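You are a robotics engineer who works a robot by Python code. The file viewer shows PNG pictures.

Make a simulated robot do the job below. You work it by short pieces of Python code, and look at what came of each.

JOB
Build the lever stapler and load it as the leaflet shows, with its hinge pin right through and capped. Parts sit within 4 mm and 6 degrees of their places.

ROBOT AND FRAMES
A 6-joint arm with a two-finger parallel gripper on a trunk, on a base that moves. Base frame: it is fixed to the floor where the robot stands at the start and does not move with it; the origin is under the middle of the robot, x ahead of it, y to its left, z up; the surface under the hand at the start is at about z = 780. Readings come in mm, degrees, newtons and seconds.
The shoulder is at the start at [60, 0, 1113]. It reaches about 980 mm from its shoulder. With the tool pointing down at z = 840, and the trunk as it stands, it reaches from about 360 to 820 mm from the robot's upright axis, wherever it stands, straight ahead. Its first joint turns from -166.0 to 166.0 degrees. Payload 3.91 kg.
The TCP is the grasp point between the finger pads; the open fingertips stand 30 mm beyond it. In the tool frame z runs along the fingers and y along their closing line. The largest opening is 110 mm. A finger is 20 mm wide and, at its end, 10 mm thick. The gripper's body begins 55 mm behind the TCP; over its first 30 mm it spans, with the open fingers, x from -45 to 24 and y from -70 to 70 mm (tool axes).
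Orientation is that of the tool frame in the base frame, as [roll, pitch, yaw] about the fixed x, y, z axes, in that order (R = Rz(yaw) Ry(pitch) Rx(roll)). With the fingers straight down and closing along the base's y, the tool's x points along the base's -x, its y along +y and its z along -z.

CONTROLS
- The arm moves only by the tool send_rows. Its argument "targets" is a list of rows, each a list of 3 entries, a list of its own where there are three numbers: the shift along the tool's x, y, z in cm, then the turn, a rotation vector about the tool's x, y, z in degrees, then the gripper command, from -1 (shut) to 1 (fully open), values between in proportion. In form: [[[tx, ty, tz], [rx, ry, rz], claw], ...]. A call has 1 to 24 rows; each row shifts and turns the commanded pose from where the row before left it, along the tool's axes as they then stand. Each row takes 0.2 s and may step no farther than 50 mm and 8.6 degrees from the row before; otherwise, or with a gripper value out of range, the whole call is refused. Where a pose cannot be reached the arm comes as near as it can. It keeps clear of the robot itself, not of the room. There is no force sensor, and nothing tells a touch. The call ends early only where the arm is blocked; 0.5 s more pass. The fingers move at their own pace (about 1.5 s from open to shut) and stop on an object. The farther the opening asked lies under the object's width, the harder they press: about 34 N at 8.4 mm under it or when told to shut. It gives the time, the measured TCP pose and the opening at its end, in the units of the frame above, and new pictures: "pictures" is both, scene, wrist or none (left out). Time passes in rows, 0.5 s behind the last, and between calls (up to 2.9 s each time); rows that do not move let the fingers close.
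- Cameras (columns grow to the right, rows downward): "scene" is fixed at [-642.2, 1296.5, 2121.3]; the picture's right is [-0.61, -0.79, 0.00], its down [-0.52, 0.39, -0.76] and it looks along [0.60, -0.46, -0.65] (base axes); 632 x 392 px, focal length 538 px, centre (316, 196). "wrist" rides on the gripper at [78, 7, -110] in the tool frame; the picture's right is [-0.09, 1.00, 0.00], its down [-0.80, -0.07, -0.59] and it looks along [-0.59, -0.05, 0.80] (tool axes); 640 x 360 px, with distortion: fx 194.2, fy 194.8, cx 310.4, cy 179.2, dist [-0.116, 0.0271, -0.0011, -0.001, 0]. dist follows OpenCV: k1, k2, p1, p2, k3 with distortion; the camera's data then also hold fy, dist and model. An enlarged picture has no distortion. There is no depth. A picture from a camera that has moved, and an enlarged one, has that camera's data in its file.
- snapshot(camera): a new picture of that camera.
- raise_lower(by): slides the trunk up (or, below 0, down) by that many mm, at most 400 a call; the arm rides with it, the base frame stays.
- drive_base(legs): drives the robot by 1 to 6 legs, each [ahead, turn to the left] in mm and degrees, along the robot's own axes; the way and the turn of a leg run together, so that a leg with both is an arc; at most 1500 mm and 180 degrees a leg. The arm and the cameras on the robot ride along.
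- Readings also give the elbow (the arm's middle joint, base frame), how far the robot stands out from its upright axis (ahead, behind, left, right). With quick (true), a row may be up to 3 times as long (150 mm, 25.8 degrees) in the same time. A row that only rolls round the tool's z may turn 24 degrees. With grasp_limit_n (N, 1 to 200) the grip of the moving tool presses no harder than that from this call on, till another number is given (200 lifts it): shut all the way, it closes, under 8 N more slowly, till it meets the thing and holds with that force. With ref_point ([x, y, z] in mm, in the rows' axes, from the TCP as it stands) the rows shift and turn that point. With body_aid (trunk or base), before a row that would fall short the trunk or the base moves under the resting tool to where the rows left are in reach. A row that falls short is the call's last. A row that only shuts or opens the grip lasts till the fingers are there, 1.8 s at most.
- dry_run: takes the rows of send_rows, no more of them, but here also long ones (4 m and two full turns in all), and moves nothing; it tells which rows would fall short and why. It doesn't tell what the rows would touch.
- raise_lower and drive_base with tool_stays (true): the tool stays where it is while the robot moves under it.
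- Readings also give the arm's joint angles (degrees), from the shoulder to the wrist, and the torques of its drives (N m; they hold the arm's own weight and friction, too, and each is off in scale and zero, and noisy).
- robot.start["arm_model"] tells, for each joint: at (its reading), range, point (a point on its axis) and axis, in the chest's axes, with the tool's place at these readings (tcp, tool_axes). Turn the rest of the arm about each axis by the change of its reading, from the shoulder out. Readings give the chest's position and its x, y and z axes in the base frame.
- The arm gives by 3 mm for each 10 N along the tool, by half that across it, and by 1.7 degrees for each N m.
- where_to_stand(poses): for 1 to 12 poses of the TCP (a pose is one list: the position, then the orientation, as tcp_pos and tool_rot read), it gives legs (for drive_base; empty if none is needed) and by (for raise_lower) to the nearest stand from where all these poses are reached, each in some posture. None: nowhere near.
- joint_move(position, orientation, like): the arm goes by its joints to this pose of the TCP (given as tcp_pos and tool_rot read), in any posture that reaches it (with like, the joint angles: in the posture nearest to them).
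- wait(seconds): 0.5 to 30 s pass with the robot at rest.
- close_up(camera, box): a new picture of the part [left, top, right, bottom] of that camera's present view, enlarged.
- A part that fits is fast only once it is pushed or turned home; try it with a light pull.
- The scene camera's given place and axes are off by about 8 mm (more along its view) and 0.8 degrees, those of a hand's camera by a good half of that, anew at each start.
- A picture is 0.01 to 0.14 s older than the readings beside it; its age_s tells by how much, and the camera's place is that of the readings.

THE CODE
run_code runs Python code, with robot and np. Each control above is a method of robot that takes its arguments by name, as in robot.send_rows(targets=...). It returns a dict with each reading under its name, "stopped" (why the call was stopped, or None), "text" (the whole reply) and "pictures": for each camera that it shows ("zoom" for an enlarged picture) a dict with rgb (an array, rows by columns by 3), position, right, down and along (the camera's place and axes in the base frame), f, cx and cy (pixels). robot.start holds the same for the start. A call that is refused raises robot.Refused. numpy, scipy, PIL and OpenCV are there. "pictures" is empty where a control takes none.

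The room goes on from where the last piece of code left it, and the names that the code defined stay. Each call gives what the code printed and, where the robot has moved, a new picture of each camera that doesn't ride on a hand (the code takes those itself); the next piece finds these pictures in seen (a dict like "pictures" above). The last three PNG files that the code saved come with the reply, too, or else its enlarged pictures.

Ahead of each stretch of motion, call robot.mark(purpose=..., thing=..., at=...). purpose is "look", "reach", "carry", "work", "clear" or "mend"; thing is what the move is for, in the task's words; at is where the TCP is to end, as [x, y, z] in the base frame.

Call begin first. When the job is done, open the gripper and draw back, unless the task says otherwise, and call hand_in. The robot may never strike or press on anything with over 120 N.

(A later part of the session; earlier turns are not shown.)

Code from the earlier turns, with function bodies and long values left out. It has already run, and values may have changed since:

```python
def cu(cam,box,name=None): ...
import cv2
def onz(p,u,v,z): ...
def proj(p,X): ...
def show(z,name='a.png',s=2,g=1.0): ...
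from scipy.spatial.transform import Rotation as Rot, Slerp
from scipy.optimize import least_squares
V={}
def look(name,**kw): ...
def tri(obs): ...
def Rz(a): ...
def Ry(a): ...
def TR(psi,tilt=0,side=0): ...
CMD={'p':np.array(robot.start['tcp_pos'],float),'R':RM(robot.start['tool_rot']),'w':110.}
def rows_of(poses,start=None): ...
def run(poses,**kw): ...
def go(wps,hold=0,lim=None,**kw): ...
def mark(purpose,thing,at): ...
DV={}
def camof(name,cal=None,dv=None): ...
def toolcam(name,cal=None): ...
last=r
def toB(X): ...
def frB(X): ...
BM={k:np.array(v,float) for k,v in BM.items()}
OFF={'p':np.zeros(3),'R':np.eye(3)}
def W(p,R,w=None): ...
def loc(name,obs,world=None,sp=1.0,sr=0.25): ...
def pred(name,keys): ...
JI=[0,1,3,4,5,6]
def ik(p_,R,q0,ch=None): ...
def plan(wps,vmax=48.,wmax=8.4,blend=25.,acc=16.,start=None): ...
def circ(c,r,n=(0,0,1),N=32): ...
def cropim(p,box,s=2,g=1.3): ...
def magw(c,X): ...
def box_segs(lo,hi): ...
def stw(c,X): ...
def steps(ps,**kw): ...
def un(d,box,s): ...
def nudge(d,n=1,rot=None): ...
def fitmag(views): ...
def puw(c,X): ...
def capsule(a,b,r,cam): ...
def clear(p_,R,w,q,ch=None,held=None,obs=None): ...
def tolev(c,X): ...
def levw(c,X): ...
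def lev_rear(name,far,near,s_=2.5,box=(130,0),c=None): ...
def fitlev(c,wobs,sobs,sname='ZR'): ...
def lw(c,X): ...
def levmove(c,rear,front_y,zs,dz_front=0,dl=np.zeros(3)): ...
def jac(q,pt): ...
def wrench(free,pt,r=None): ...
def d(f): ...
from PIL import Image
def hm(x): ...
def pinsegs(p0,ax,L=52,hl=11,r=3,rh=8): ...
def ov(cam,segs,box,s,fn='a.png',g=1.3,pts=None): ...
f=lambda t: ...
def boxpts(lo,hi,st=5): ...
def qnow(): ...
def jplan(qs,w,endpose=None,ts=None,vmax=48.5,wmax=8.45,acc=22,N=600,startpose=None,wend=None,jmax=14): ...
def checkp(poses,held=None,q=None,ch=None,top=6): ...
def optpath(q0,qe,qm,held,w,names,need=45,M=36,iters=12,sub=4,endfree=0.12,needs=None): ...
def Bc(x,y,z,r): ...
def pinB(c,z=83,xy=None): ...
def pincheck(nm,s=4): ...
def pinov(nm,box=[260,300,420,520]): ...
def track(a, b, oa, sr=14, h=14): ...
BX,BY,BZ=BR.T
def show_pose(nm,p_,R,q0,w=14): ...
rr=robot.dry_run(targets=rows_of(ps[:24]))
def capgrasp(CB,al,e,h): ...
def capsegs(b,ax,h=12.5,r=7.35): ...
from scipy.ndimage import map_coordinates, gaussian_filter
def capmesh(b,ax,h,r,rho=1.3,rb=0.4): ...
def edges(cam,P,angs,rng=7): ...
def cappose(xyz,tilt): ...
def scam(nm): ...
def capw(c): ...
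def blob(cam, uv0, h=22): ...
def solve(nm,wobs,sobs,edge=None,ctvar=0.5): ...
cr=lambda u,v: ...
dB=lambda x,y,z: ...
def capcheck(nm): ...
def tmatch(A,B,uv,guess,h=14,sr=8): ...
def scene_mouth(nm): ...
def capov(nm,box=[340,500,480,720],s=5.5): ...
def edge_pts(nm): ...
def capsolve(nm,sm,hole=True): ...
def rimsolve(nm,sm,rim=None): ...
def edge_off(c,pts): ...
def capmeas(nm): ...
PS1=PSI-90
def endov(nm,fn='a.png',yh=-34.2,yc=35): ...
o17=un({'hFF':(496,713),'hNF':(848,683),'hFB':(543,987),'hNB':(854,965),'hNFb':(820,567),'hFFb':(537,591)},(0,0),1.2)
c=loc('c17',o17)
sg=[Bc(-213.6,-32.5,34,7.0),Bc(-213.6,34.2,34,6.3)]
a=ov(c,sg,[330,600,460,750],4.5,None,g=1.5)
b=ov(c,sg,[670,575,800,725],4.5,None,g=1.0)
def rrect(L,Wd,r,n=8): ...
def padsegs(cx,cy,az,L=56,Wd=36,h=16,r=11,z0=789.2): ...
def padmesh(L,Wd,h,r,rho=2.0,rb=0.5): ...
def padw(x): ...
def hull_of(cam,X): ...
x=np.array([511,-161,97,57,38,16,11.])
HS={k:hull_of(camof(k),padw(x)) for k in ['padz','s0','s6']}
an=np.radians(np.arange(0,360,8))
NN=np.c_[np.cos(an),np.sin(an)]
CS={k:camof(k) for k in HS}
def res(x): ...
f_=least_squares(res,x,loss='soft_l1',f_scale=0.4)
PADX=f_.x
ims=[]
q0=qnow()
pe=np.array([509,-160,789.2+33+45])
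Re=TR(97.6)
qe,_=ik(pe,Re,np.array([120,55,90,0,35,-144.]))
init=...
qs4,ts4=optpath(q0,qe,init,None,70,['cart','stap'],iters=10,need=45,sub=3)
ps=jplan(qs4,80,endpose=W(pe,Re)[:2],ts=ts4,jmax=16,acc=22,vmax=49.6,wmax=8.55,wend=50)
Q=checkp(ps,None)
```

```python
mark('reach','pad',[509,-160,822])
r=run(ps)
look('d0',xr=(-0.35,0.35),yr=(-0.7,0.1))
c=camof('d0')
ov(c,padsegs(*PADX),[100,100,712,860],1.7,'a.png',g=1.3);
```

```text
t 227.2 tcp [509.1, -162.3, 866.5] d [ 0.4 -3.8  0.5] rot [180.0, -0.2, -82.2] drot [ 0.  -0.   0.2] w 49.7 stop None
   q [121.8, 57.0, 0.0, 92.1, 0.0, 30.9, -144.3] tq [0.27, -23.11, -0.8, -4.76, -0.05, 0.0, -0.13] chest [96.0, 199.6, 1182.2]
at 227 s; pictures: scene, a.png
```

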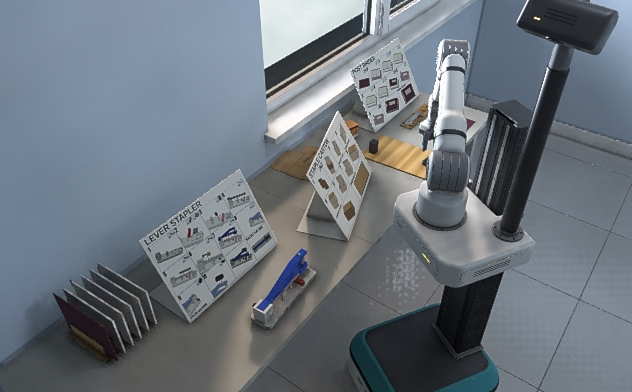

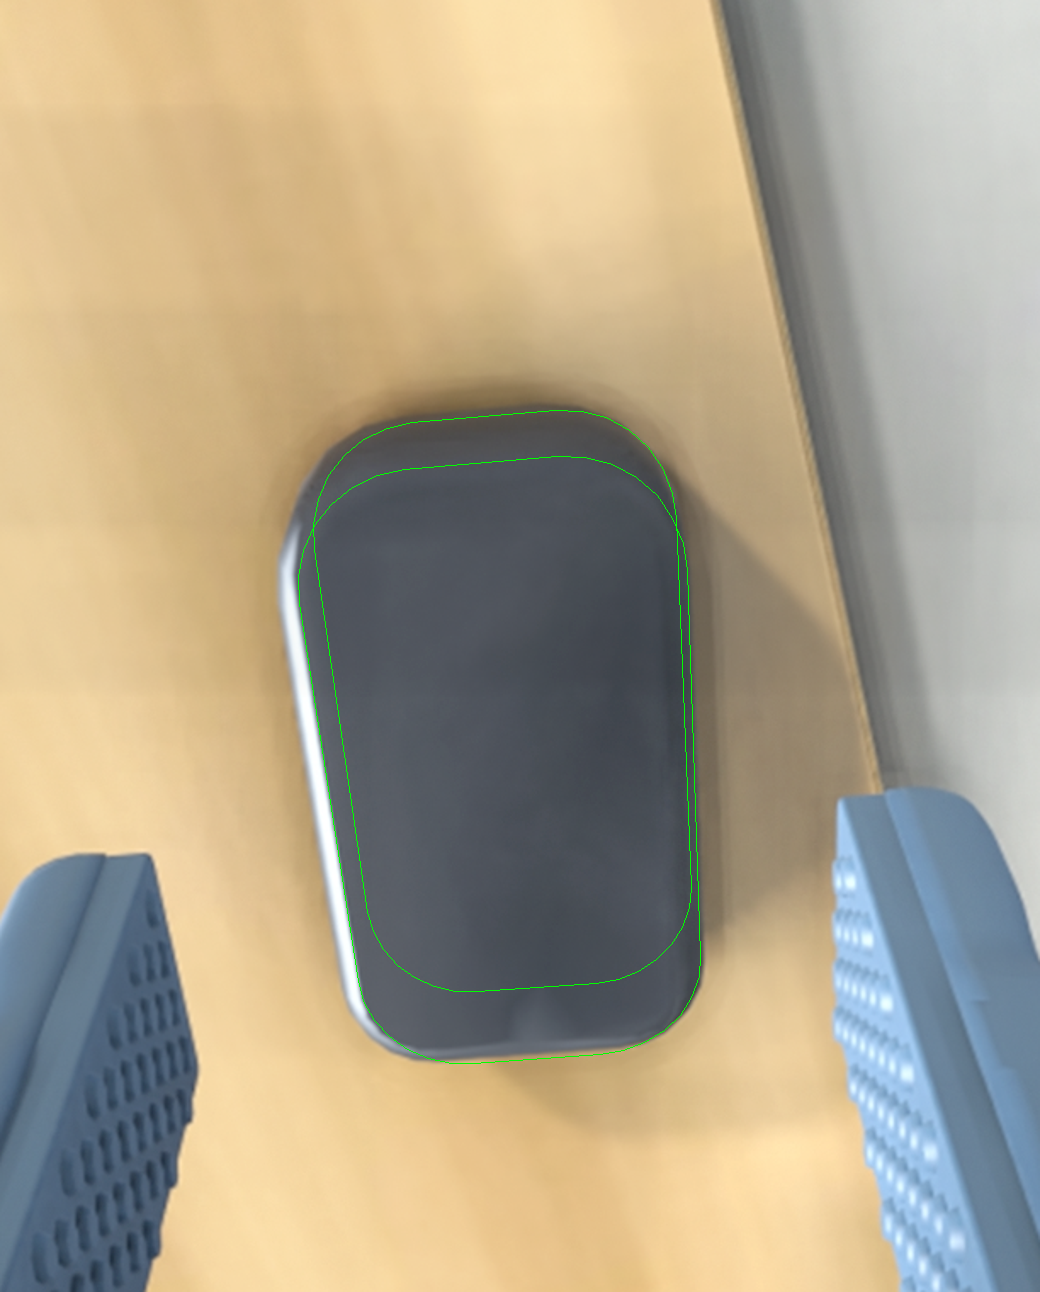

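```python
def hull_of(cam,X,th=-22):
    from scipy.ndimage import label,binary_opening
    uv=proj(cam,X); x0,y0=np.maximum(0,uv.min(0)-25).astype(int); x1,y1=(uv.max(0)+25).astype(int)
    im=cv2.GaussianBlur(cam['rgb'][y0:y1,x0:x1],(0,0),0.7).astype(float)
    m=((im[...,2]-im[...,0])/(im.mean(2)+20)>-0.2)
    m=binary_opening(m,iterations=1); L_,n=label(m); cc=(uv.mean(0)-[x0,y0]).astype(int); m=L_==L_[cc[1],cc[0]]
    yy,xx=np.nonzero(m); return np.c_[xx+x0+.5,yy+y0+.5]
HS={k:hull_of(camof(k),padw(PADX)) for k in ['d0','s0']}; CS={k:camof(k) for k in HS}
def res(x):
    out=[]
    for k in HS:
        X=padw(x[:7])+(np.r_[x[7:9],0] if k=='s0' else 0)
        out+=list(((proj(CS[k],X)@NN.T).max(0)-(HS[k]@NN.T).max(0))/CS[k]['f']*np.linalg.norm(CS[k]['position']-X[0]))
    return np.r_[out,x[7:9]*0.3,(x[5]-15.5)*1]
f_=least_squares(res,np.r_[PADX,0,0],loss='soft_l1',f_scale=0.3); PADX=f_.x[:7]; print(f_.x.round(1),np.abs(f_.fun).mean())
OFF['p']=c['T']-CMD['p']; print(OFF['p']); OFF['R']=np.eye(3)
OFF['p']=0.7*OFF['p']+0.3*np.array([0.3,-1.5,1.2])
tgt=np.array([PADX[0],PADX[1],823.0])
r=go([W(tgt+[0,0,20],TR(PADX[2]-0.2),48),W(tgt,TR(PADX[2]-0.2),46)],acc=12)
look('d1',xr=(-0.35,0.35),yr=(-0.7,0.15)); c=camof('d1')
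ov(c,padsegs(*PADX),[100,100,712,960],1.5,'a.png',g=1.3);
```

```text
[ 509.8 -159.9   97.7   59.2   35.7   15.3   10.7   -0.5   -0.1] 0.24363178160318202
[ 0.6 -4.   0.9]
t 228.4 tcp [508.1, -159.2, 822.8] d [-1.2 -2.5  0.8] rot [-179.9, -0.1, -82.5] drot [-0.1 -0.1 -0. ] w 45.7 stop None
   q [121.7, 61.8, 0.0, 90.5, 0.0, 27.6, -143.9] tq [0.66, -23.13, -1.03, -4.68, -0.06, -0.07, -0.14] chest [96.1, 199.5, 1182.2]
at 228 s; pictures: scene, a.png
```

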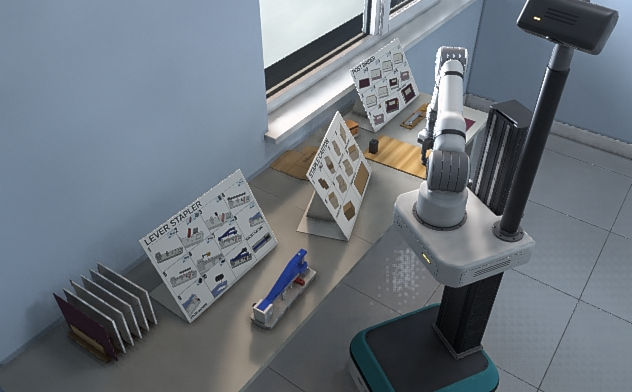

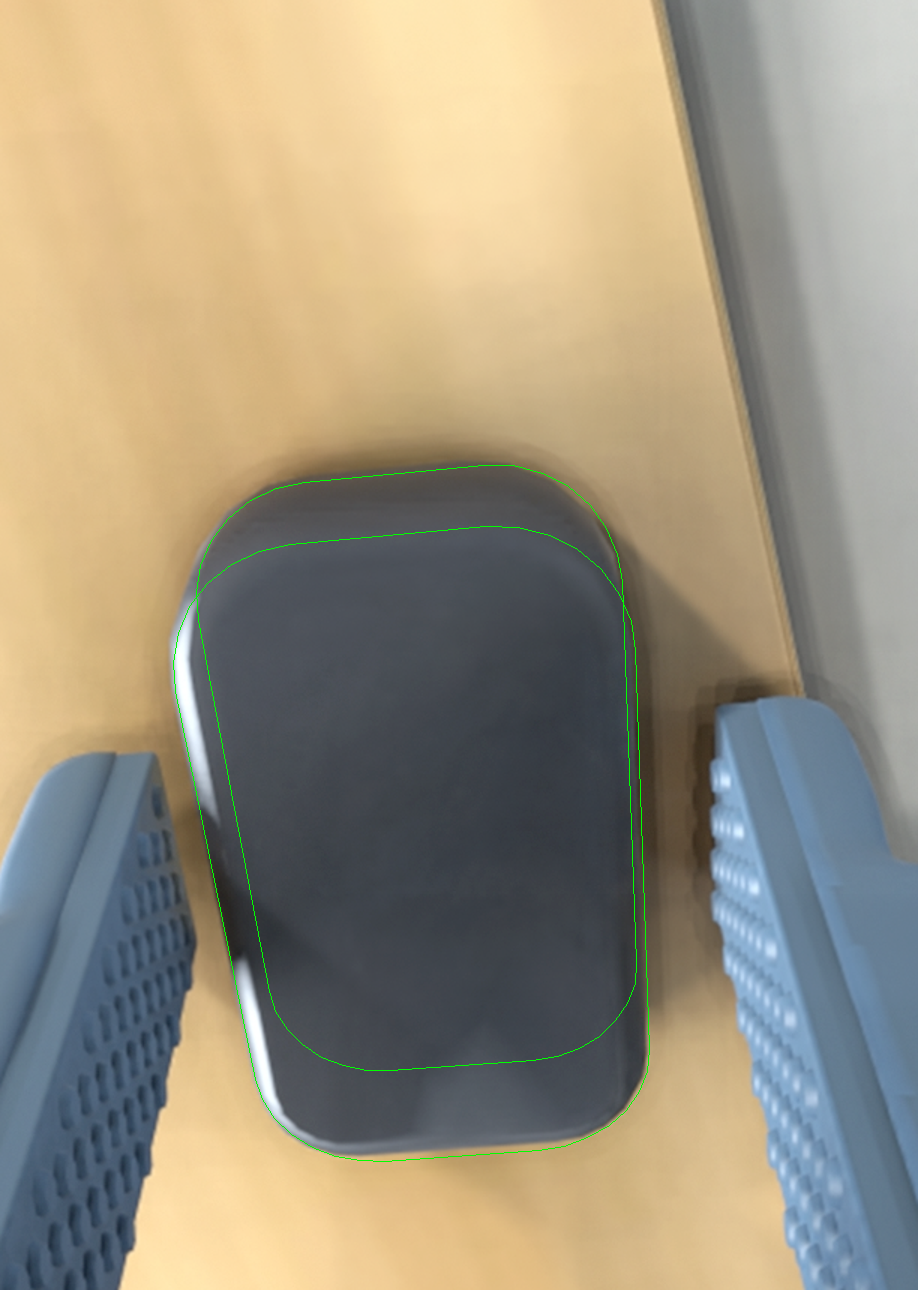

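```python
ct=c['R'].T@(np.array([PADX[0],PADX[1],789.2])-c['T']); print(ct)
p=CMD['p']+c['R']@np.array([ct[0]+0.4,ct[1],0.5])
r=run([(p,CMD['R'],42),(p,CMD['R'],0)])
look('d2',xr=(-0.35,0.35),yr=(-0.7,0.15)); c=camof('d2'); print(c['T'])
ov(c,padsegs(*PADX),[100,100,712,960],1.5,'a.png',g=1.3);
```

```text
[ 0.6 -1.2 33.9]
t 229.5 tcp [508.6, -160.0, 822.2] d [-2.1 -2.5  0.7] rot [-179.9, -0.1, -82.5] drot [-0.1 -0.1 -0. ] w 33.8 stop None
   q [121.7, 62.0, 0.0, 90.3, 0.0, 27.6, -143.9] tq [0.7, -22.94, -1.16, -4.79, 0.04, 0.0, -0.17] chest [96.0, 199.5, 1182.2]
[ 508.8 -159.6  822.1]
at 230 s; pictures: scene, a.png
```

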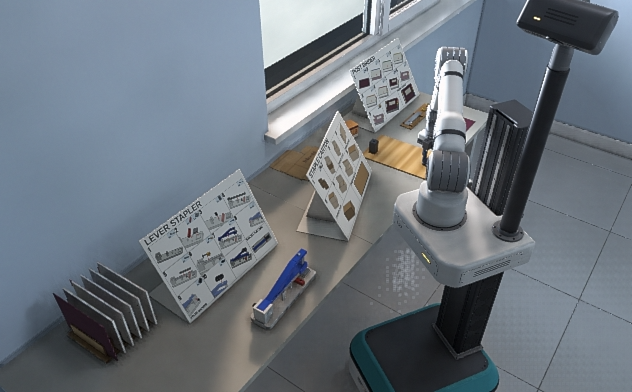

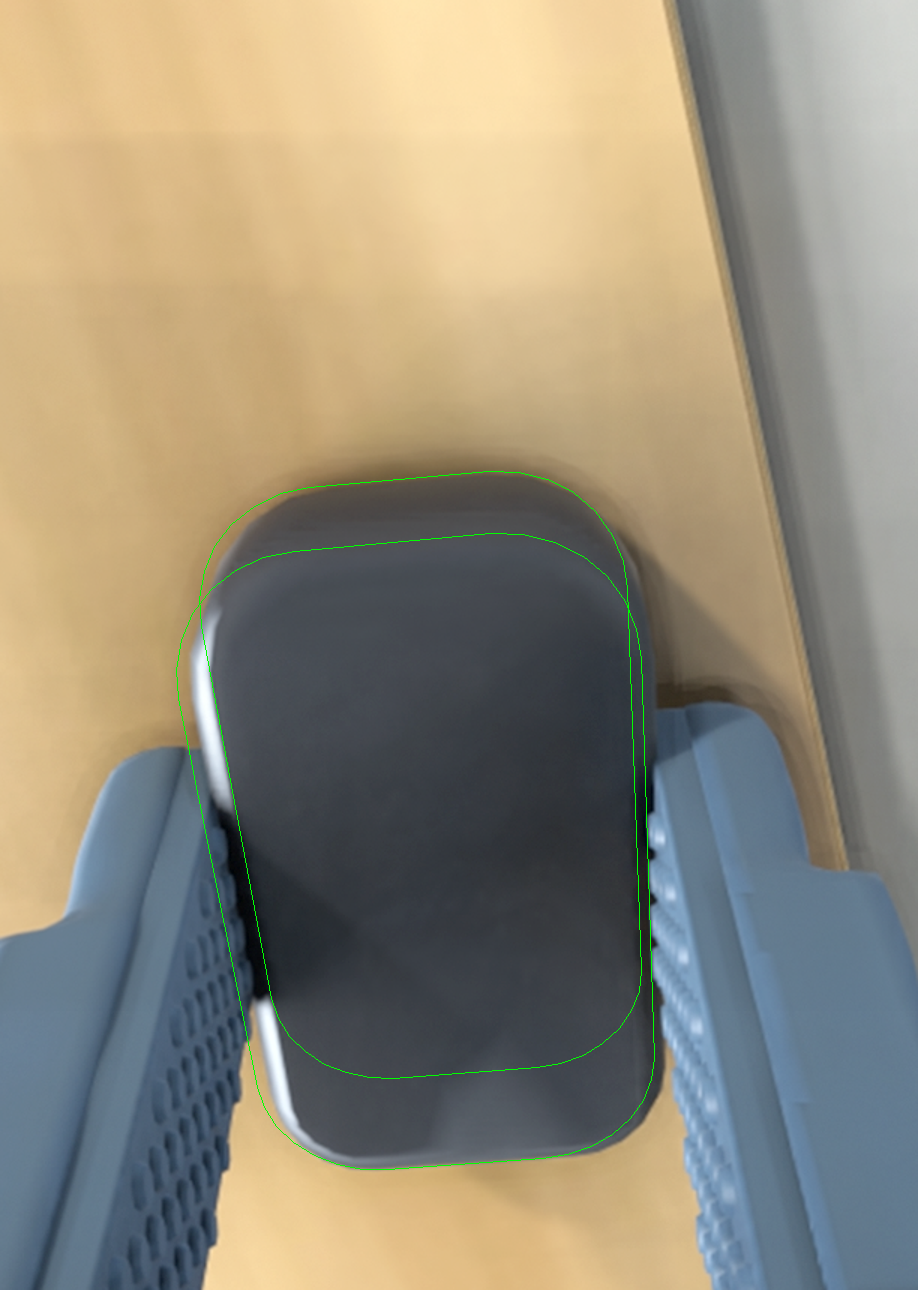

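```python
tc=toolcam('d2')
def padt(y): return (padmesh(*PADX[3:7])*[1,1,-1])@(Rz(y[3])@Ry(y[4])).T+y[:3]
y=np.array([0.2,0,32.9,0,0.])
hs=hull_of(dict(tc,rgb=tc['rgb']*(np.abs(np.arange(tc['rgb'].shape[0])-725)>150)[:,None,None].astype(np.uint8)+np.array([200,150,60],np.uint8)*(np.abs(np.arange(tc['rgb'].shape[0])-725)<=150)[:,None,None].astype(np.uint8)),padt(y)) if False else None
E=[]
for it in range(2):
    G=tc['rgb'].astype(float); G=gaussian_filter(G[...,0]-G[...,2],0.8); uv=proj(tc,padt(y)); E=[]
    for a in np.radians(list(range(-165,-20,10))+list(range(45,126,10))):
        n=np.array([np.cos(a),np.sin(a)]); i=np.argmax(uv@n); t=np.linspace(-9,9,73)
        pr=map_coordinates(G,[uv[i,1]+t*n[1]-.5,uv[i,0]+t*n[0]-.5],order=1); E.append((n,uv[i]+t[np.argmax(np.gradient(pr))]*n))
    f_=least_squares(lambda z:np.r_[[np.max(proj(tc,padt(z))@n)-p_@n for n,p_ in E],(z[2]-32.9)/0.3,z[4]/0.1,z[3]/0.5],y,loss='soft_l1',f_scale=0.7); y=f_.x
print(y.round(2),f_.fun.round(1)); PADT=y.copy()
c=camof('k0'); kk=['rFH','rFF','rNH','rNF','hNF','hFF','pegN']; print(pred('k0',kk))
ov(c,None,[480,0,920,520],2.6,'a.png',g=1.2,pts=[frB(BM[k]) for k in kk])
V['Zd2']=cu('scene',[283,243,325,283]); cs=camof('Zd2')
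ov(cs,[circ(frB([-21,0.5,106.3]),5)],[0,0,632,392],2,'b.png',g=1.2);
```

```text
[ 0.1 -0.  32.5 -0.2 -0. ] [-0.4  0.2  0.5  0.6 -0.1 -0.7 -2.2 -2.7 -1.4  0.7  1.   1.3  1.4 -0.1 -7.8 -2.5 -2.5 -1.5  0.9  1.7  1.3  0.6 -1.7 -1.7 -1.2 -0.1 -0.5]
{'rFH': [539.1, 422.0], 'rFF': [528.1, 350.8], 'rNH': [852.6, 393.5], 'rNF': [851.7, 319.8], 'hNF': [831.4, 1037.6], 'hFF': [664.0, 1048.4], 'pegN': [799.5, 358.1]}
at 230 s; pictures: a.png, b.png
```

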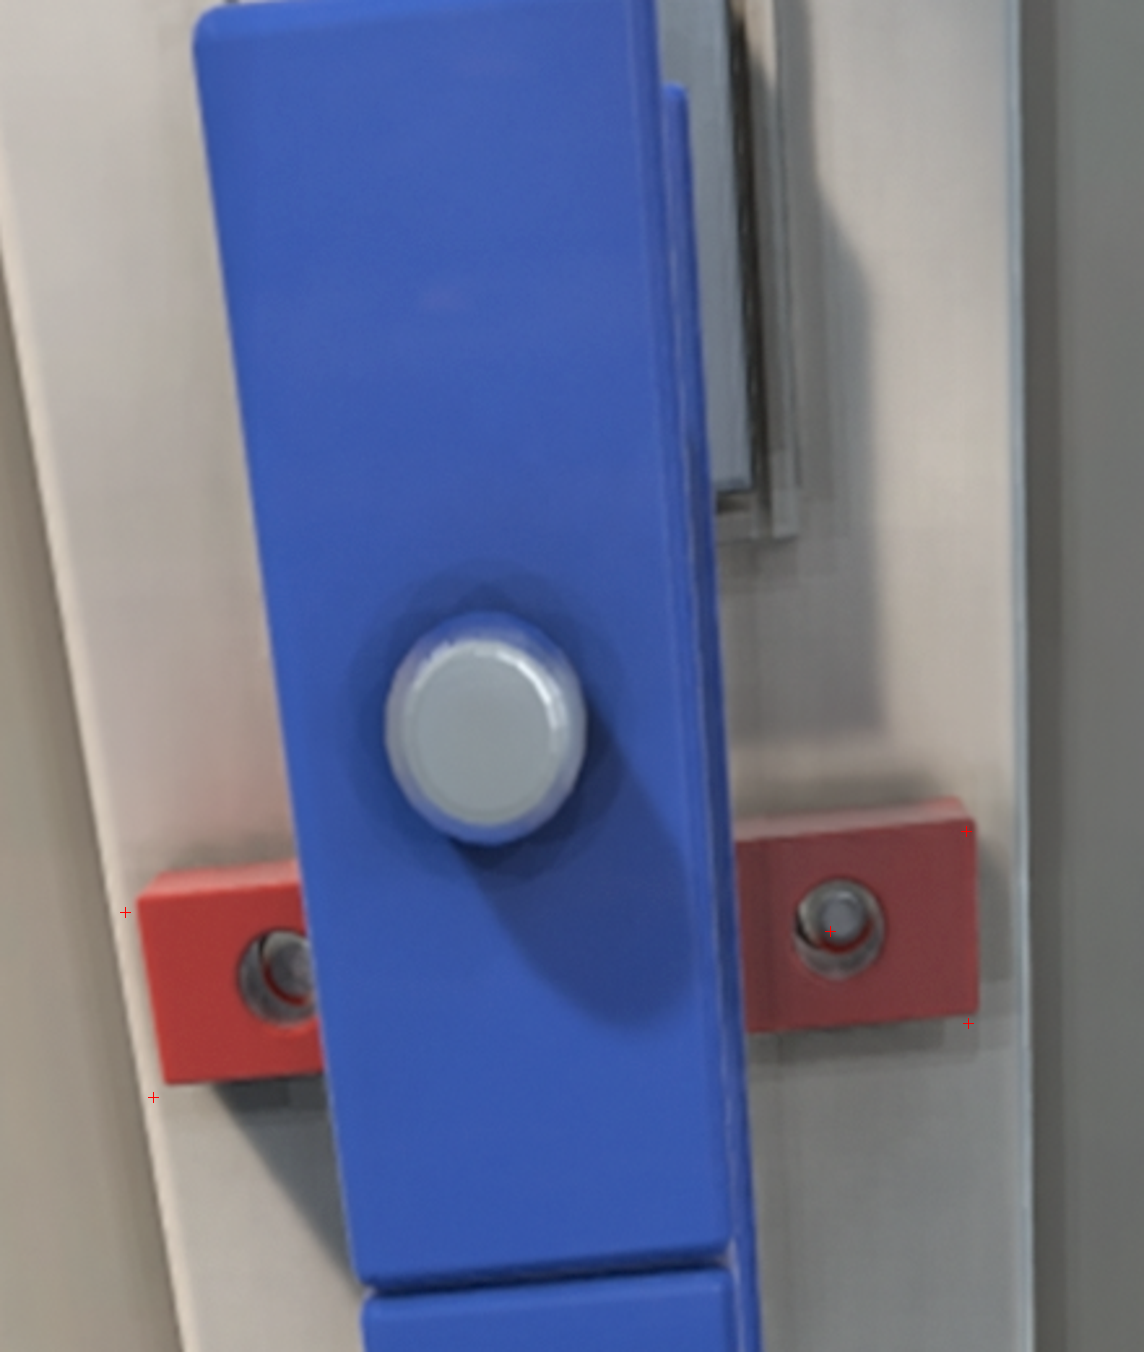

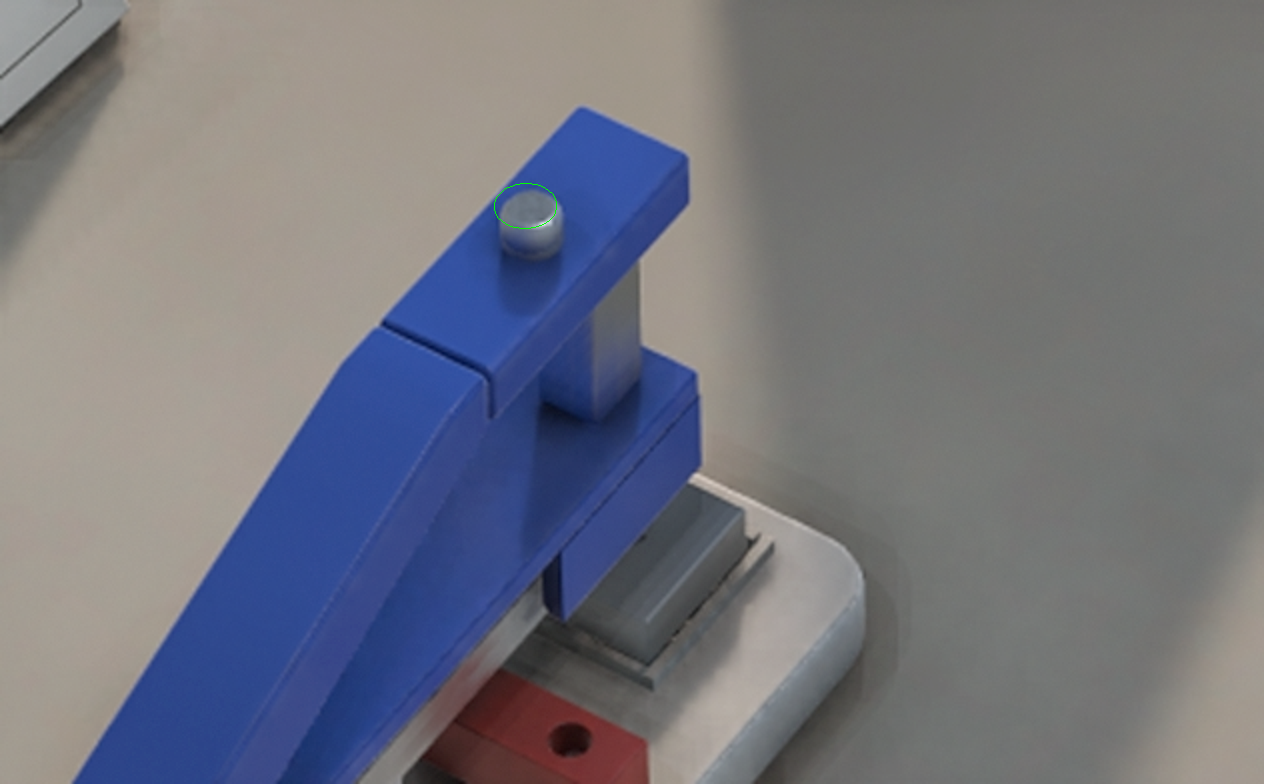

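```python
o=un({'rFF':(138,898),'rFH':(165,1085),'rNF':(976,819),'rNH':(979,1012)},(480,0),2.6); o.update({'hNF':(837,1033),'hFF':(670,1043)})
wold={k:frB(BM[k]+[0.1,-(0.1-0.0039*BM[k][0]),0]) for k in o}
off_=dict(OFF); ck=loc('k0',o,world=wold); OFF.update(off_)
cs=camof('Zd2'); e=np.array([np.array(v)/2-proj(cs,frB(BM[k]))[0] for k,v in {'rimNH':(654,680),'rimNF':(775,541),'rNF':(648,742)}.items()]); print(e*2)
wk=un({'FF':(190,9),'RF':(357,1292),'RN':(733,1260),'peg':(481,735)},(480,0),2.6)
sk={'FF':(582,106),'RF':(383,323),'RN':(492,376),'peg':(530,208)}
cs2=scam('Zd2'); LV={}
for k in wk:
    t_=tri([(ck,*wk[k]),(cs2,sk[k][0]/2,sk[k][1]/2)]); X=t_[0] if isinstance(t_,tuple) else t_
    LV[k]=toB(X); print(k,LV[k].round(2),t_[1] if isinstance(t_,tuple) else '')
LV['FN']=toB(onz(cs2,689/2,156/2,797.8+LV['FF'][2])); print(LV['FN'])
show(V['Zd2'],'b.png',s=1)
```

```text
dv [ 0.2  0.6  0.8  0.1 -0.  -0. ] res [-0.6  0.7  0.2  0.   0.4 -0.   0.3 -0.5 -0.1 -0.3 -0.4  0.3]
off [-199.8  843.7  143.5] [-1.9 -0.6 12.3]
[[-0.7 -0.9]
 [-1.3  0.5]
 [-3.3  0.4]]
FF [ 9.6 10.4 97.1] [0.1 0.1]
RF [-48.1  10.1  97.9] [0.2 0.2]
RN [-48.2 -11.3  98. ] [0. 0.]
peg [-20.4  -0.1 105.5] [0.2 0.2]
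[  9.5 -10.4  97.1]
at 230 s; pictures: b.png
```

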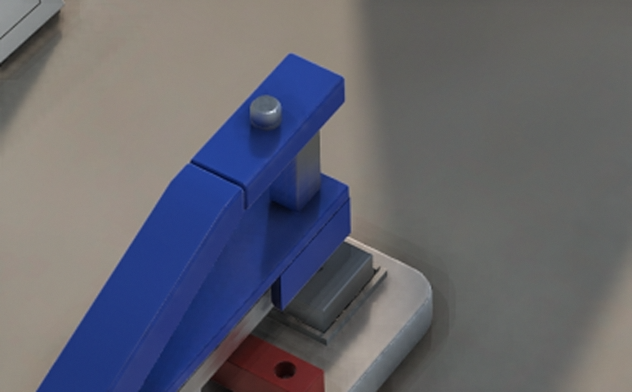

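```python
PB=np.array([0.1,0.0,32.7]); PEG=np.array([-20.4,-0.1,105.5])
hp=([-30,-18,17],[30,18,33])
OFF['p']=np.array([-0.3,-1.5,1.0]); OFF['R']=Rot.from_rotvec([0.1,0.0,0.0],degrees=True).as_matrix()
q0=qnow(); Re=TR(PS1+0.2); pe=frB(PEG+[0,0,14])-Re@PB
p=CMD['p']
wps=[(p+[0,0,30],None,0),(np.array([478,0,915.]),TR(100),0),(np.array([415,250,975.]),TR(103),0),(np.array([355,450,995.]),TR(107),0),(pe+BX*50+[0,0,22],Re,0),W(pe,Re,0)]
ps=plan(wps,acc=18,blend=60)
Q=checkp(ps,hp)
for p_,q_ in zip(ps,Q[1:]): print(p_[0].round(),q_.round())
rr=robot.dry_run(targets=rows_of(ps[:24])); print(rr['text'])
show(V['Zd2'],'b.png',s=1)
```

```text
row 10 unreach 2.1903337204092095e-13 [  73.6   22.9  146.    -0.1   11.1 -101.6]
row 11 unreach 3.849215015349283e-13 [ 64.4  21.3 147.3  -0.1  11.4 -93.3]
row 12 unreach 5.032242263534565e-13 [ 55.   20.3 147.5  -0.1  12.2 -84.8]
row 13 unreach 1.3906044463383862e-13 [ 45.8  20.  146.3  -0.1  13.7 -76.5]
20 rows [('stap-held', 12, 19), ('stap-fing', 15, 19), ('cart-fing', 63, 14), ('cart-held', 64, 14), ('cart-body', 71, 15), ('cart-cam', 96, 17)] 
 qend [ 15.4  36.1 122.1  -0.2  21.9 -49.7] maxdq [9.4 5.  7.5 0.  2.8 8.5] q5min 11.0 q3max 147.0
[ 511. -157.  839.] [ 121.   60.   92.   -0.   29. -144.]
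[ 505. -131.  857.] [ 120.   56.   97.   -0.   27. -143.]
[497. -92. 878.] [ 117.   51.  105.   -0.   24. -141.]
[488. -49. 895.] [ 114.   46.  112.   -0.   21. -138.]
[478.  -4. 911.] [ 111.   42.  119.   -0.   19. -135.]
[468.  40. 924.] [ 107.   38.  125.   -0.   16. -132.]
[457.  85. 935.] [ 102.   35.  131.   -0.   14. -127.]
[445. 131. 946.] [  96.   31.  136.   -0.   12. -122.]
[434. 176. 957.] [  89.   28.  140.   -0.   11. -116.]
[422. 221. 967.] [  82.   25.  144.   -0.   11. -109.]
[410. 266. 975.] [  74.   23.  146.   -0.   11. -102.]
[396. 312. 981.] [ 64.  21. 147.  -0.  11. -93.]
[383. 358. 986.] [ 55.  20. 147.  -0.  12. -85.]
[369. 403. 990.] [ 46.  20. 146.  -0.  14. -77.]
[359. 449. 991.] [ 38.  21. 144.  -0.  15. -69.]
[353. 496. 987.] [ 31.  23. 139.  -0.  17. -63.]
[350. 543. 979.] [ 25.  27. 134.  -0.  19. -59.]
[344. 588. 968.] [ 20.  31. 128.  -0.  21. -54.]
[336. 621. 956.] [ 17.  34. 124.  -0.  22. -51.]
[331. 637. 949.] [ 15.  36. 122.  -0.  22. -50.]
Traceback (most recent call last):
  File "code190", line 10, in <module>
    rr=robot.dry_run(targets=rows_of(ps[:24])); print(rr['text'])
                             ~~~~~~~^^^^^^^^^
  File "code10", line 45, in rows_of
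    rows.append([[float(x) for x in R.T@(pp-p)/10],[float(x) for x in Rot.from_matrix(R.T@RR).as_rotvec(degrees=True)],G(w)])
                                                                                                                       ~^^^
TypeError: 'numpy.ndarray' object is not callable
at 230 s; pictures: none, as the robot has not moved
```

```python
G=lambda w: float(np.clip(2*w/110-1,-1,1))
wps=[(p+[0,0,30],None,0),(np.array([500,0,925.]),TR(100),0),(np.array([450,270,990.]),TR(103),0),(np.array([375,470,1005.]),TR(107),0),(pe+BX*50+[0,0,24],Re,0),W(pe,Re,0)]
ps=plan(wps,acc=18,blend=60)
Q=checkp(ps,hp)
print(rows_of(ps)[0])
rr=robot.dry_run(targets=rows_of(ps[:24])); print(rr['text'])
show(V['Zd2'],'b.png',s=1)
```

```text
21 rows [('stap-held', 12, 20), ('stap-fing', 15, 20), ('cart-fing', 44, 14), ('cart-held', 47, 14), ('cart-body', 54, 14), ('cart-cam', 96, 18)] 
 qend [ 15.4  36.1 122.1  -0.2  21.9 -49.7] maxdq [8.1 4.8 6.5 0.  1.9 7.3] q5min 17.0 q3max 142.0
[[-0.04498749662826178, -0.002882067377242857, -1.6905817303856907], [0.0, 0.0, -0.007036563977617508], -1.0]
every row is in reach
at 230 s; pictures: scene, b.png
```

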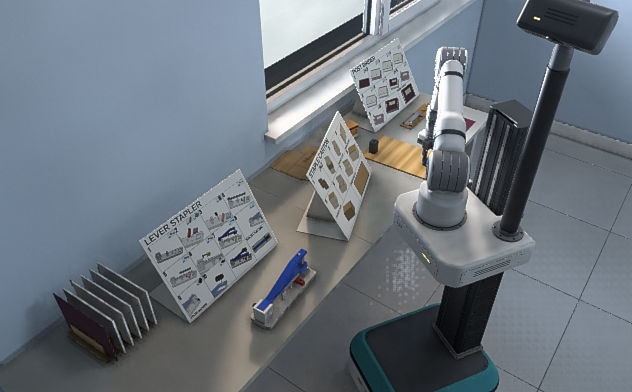

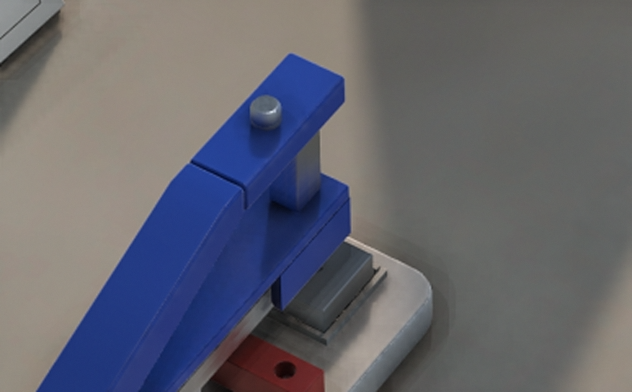

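```python
mark('carry','pad',frB([-20.4,-0.1,97.7+32.7]))
r=run(ps)
look('d3',xr=(-0.4,0.4),yr=(-0.9,0.1)); V['Zd3']=cu('scene',[283,243,325,283]); c=camof('d3')
def padnow(c): 
    Pp=rrect(PADX[3],PADX[4],PADX[6])@Rz(PADT[3]).T; return [(Pp+PB)@c['R'].T+c['T'],(Pp+PB-[0,0,14.3])@c['R'].T+c['T']]
kk=['rimFF','rimNF','rimNH','rimFH','rNF','rFF']
ov(c,padnow(c),[0,0,928,1160],1.2,'a.png',g=1.2,pts=[frB(BM[k]) for k in kk]+[frB(LV['FF']),frB(LV['FN'])])
ov(scam('Zd3'),padnow(c),[0,0,632,392],2,'b.png',g=1.3);
```

```text
t 234.3 tcp [329.3, 634.4, 950.6] d [-1.9 -2.2  1.6] rot [-179.9, 0.0, -70.4] drot [ 0.1 -0.1 -0.2] w 33.8 stop None
   q [15.4, 35.8, 0.0, 123.0, -0.1, 21.1, -49.7] tq [0.57, -16.8, -0.85, -3.79, 0.06, -0.02, -0.14] chest [96.1, 199.8, 1182.2]
at 234 s; pictures: scene, a.png, b.png
```

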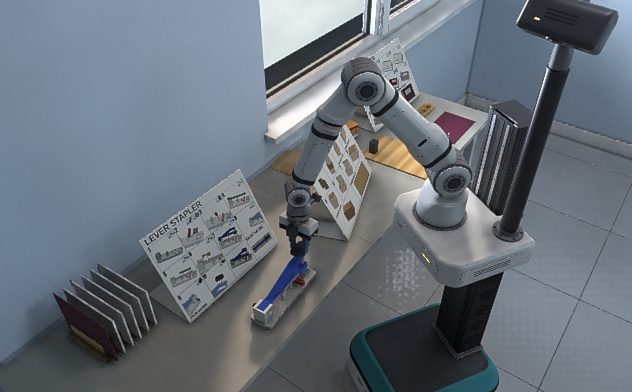

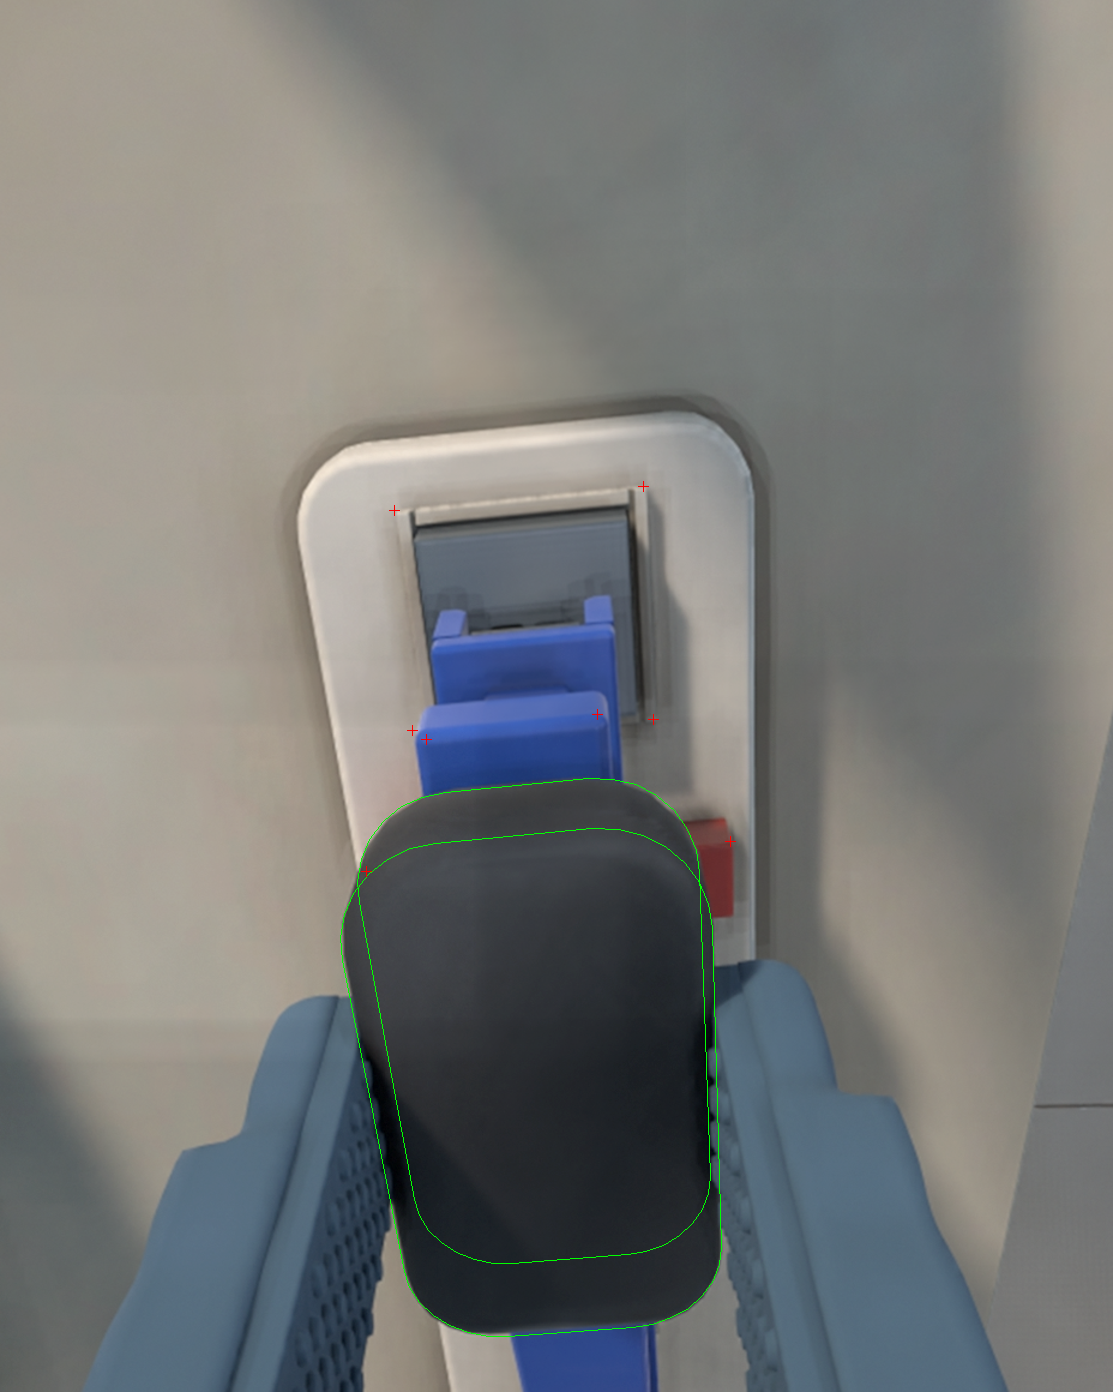

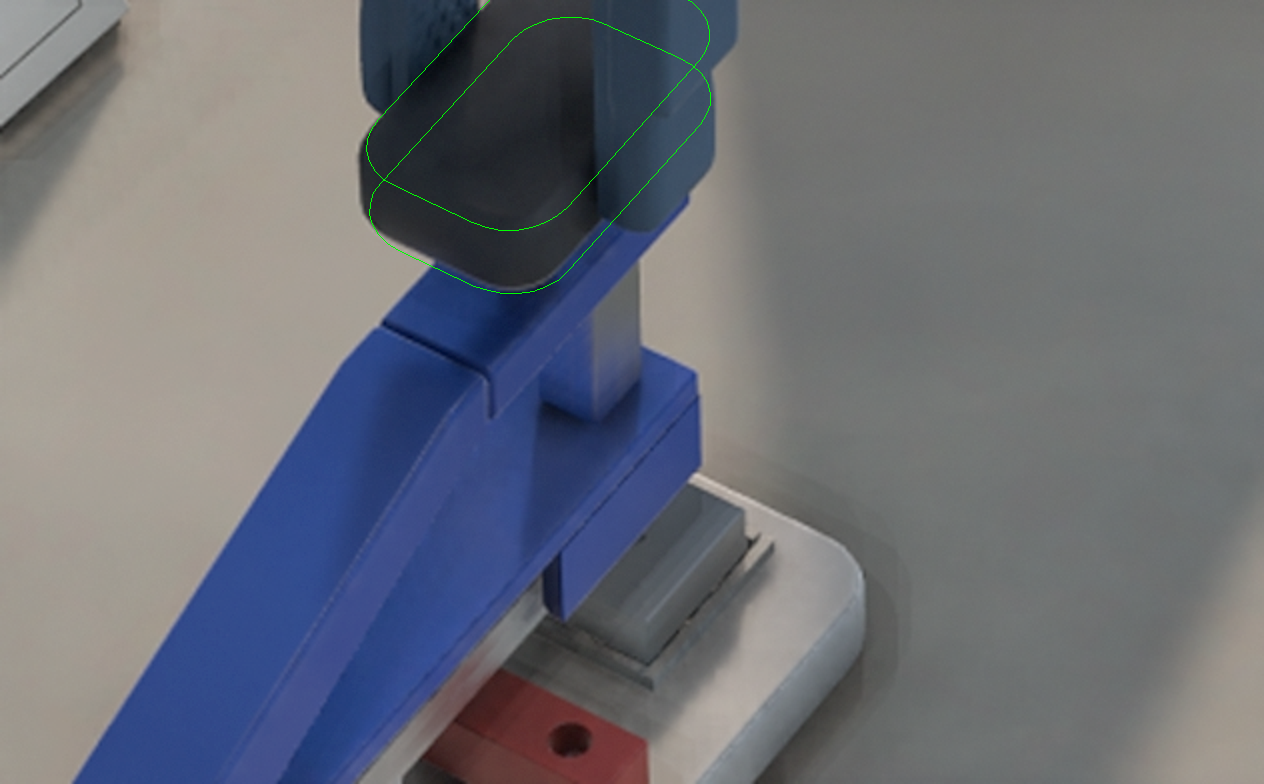

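```python
o3=un({'rimFF':(398,511),'rimNF':(646,488),'rNF':(734,841),'rNH':(734,915)},(0,0),1.2)
c=loc('d3',o3); print(toB(c['T']+c['R']@PB))
HT=np.array([[-48.2,10.3,97.9],[9.6,10.6,97.2],[9.6,-10.6,97.2],[-48.2,-11.2,97.9]])
box=[310,400,560,680]
a1=ov(c,None,box,3.2,None,g=1.2); a2=ov(c,[frB(HT)]+padnow(c),box,3.2,None,g=1.2,pts=[frB(BM[k]) for k in kk[:2]])
Image.fromarray(np.hstack([a1,a2])).save('a.png')
ov(scam('Zd3'),padnow(c)+[frB(HT)],[160,30,370,220],5,'b.png',g=1.5);
```

```text
dv [ 0.4  0.1 -0.1 -0.  -0.1 -0. ] res [-0.2  0.5  0.8 -0.5 -0.4  0.7 -0.2 -0.7]
off [-1.9 -2.5  0.4] [ 0.3 -0.2 -0. ]
[-20.1  -1.7 118.9]
at 234 s; pictures: a.png, b.png
```

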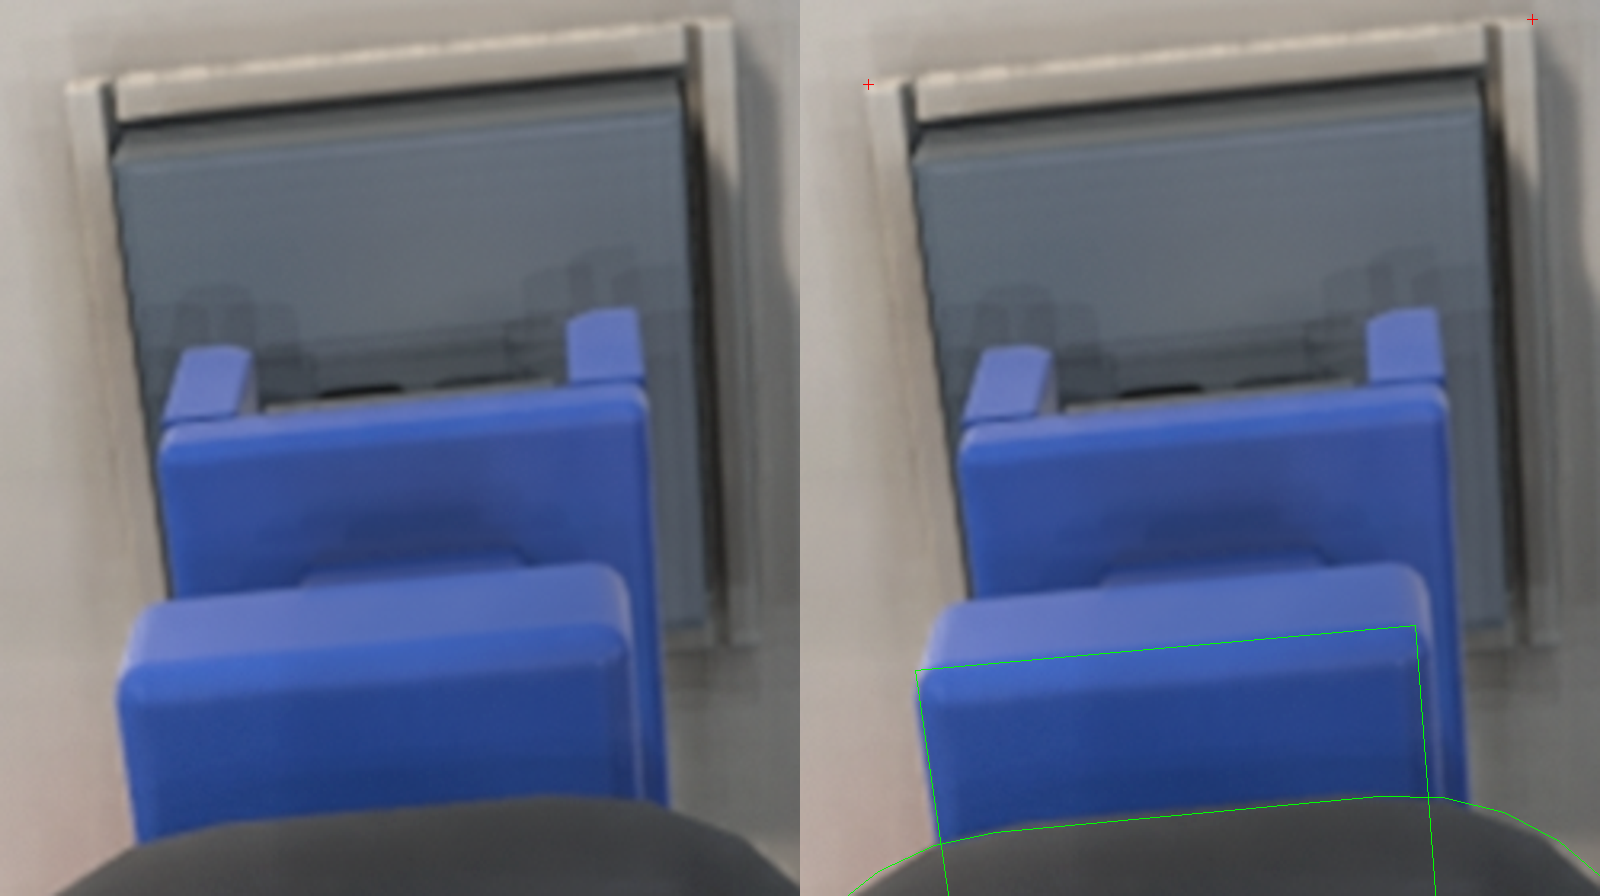

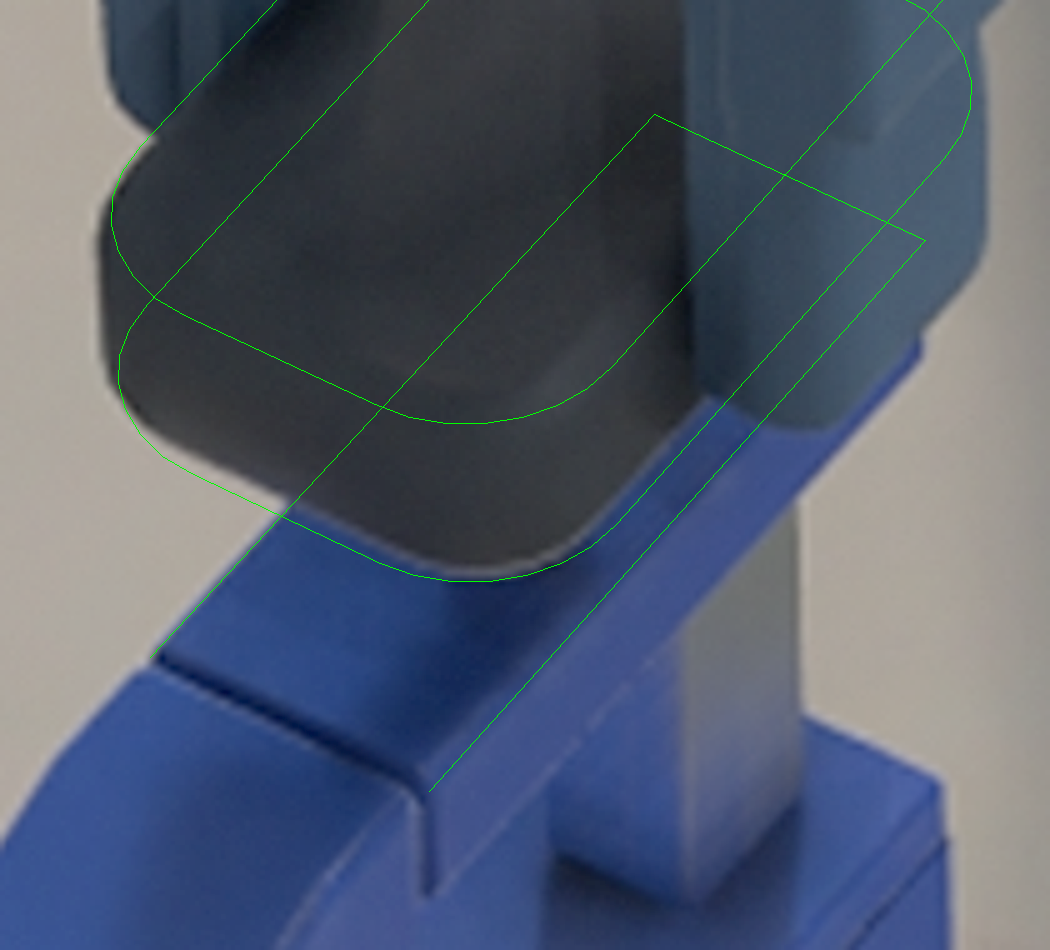

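```python
c3=camof('d3')
F3=[]
for (u,v),z in [((72,88),2.9),((730,22),2.9),((215,350),36),((605,312),36),((170,440),53),((640,395),53),((130,670),97),((612,570),88)]:
    uv=np.array([310+u/3.2,400+v/3.2]); F3.append((toB(onz(c3,*uv,797.8+z)),uv))
print([f[0].round(1) for f in F3])
m3=c3['T']+c3['R']@PB; S3=proj(scam('Zd3'),m3)[0]
def padmeas(nm):
    look(nm,xr=(-0.4,0.4),yr=(-0.9,0.1)); V['Z'+nm]=cu('scene',[283,243,325,283]); c=camof(nm); cs=scam('Z'+nm); obs=[]
    for X,uv in F3:
        q_,mx=tmatch(V['d3']['rgb'],V[nm]['rgb'],uv,proj(c,frB(X))[0],h=8,sr=14)
        if mx>0.88: obs.append((X,q_))
    g=proj(cs,c['T']+c['R']@PB)[0]-S3; sh=[]
    for uv in [(186,52),(183,70),(302,105),(345,88)]:
        q_,mx=tmatch(V['Zd3']['rgb'],V['Z'+nm]['rgb'],uv,np.array(uv)+g,h=9,sr=9)
        if mx>0.9: sh.append(q_-uv)
    print(len(obs),np.round(sh,1).tolist())
    def res(x):
        c=camof(nm,dv=x); r=[]
        for X,uv in obs: r+=list((proj(c,frB(X))[0]-uv)/0.7)
        if sh: r+=list((proj(cs,c['T']+c['R']@PB)[0]-S3-np.median(sh,0))/0.5)
        return np.r_[r,x[:3]/0.9,x[3:]/0.15]
    f_=least_squares(res,np.zeros(6),loss='soft_l1'); DV[nm]=f_.x; c=camof(nm); m=toB(c['T']+c['R']@PB)
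    print('dv',f_.x.round(2),f_.fun[:-6].round(1)); print('pad',m.round(2),'lever front shift',tmatch(V['Zd2']['rgb'],V['Z'+nm]['rgb'],(345,232),(345,232),h=9,sr=14))
    ov(c,[frB(HT)]+padnow(c),[250,380,680,1160],1.6,'a.png',g=1.2); ov(scam('Z'+nm),padnow(c),[100,0,460,340],3,'b.png',g=1.4)
    return c,m
p=CMD['p']
r=run([(p+dB(-0.2,1.2,-5),CMD['R'],0),(p+dB(-0.3,1.4,-10),CMD['R'],0),(p+dB(-0.3,1.4,-12),CMD['R'],0)])
frp=np.array(last['joint torques'])[JI]
c,m=padmeas('d4')
```

```text
[array([18.1, 20.2,  2.9]), array([ 18.3, -20.2,   2.9]), array([ 9.3, 10.4, 36. ]), array([  9.4, -11.4,  36. ]), array([ 8.6, 11.7, 53. ]), array([  8.7, -12.8,  53. ]), array([ 9.5, 10. , 97. ]), array([  9.4, -10.6,  88. ])]
t 235.3 tcp [333.6, 635.7, 937.5] d [ 1.2 -1.7  0.5] rot [-179.9, 0.0, -70.4] drot [ 0.1 -0.1 -0.2] w 33.8 stop None
   q [15.7, 37.6, 0.0, 122.4, -0.1, 19.9, -50.0] tq [0.29, -16.94, -0.86, -4.05, 0.04, 0.01, -0.18] chest [96.1, 200.0, 1182.2]
8 [[-8.0, 21.5], [-8.0, 21.6], [-9.0, 21.2], [-9.6, 22.1]]
dv [ 0.4  0.1 -0.1  0.  -0.1 -0. ] [-1.2 -0.5 -0.6 -0.5  0.1  0.3  0.7  0.3  0.2  0.6  0.9  0.8 -0.1 -1.  -0.2 -0.1  0.3 -0.1]
pad [-19.9   2.  106.8] lever front shift (array([345., 232.]), 0.999170184135437)
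at 235 s; pictures: scene, a.png, b.png
```

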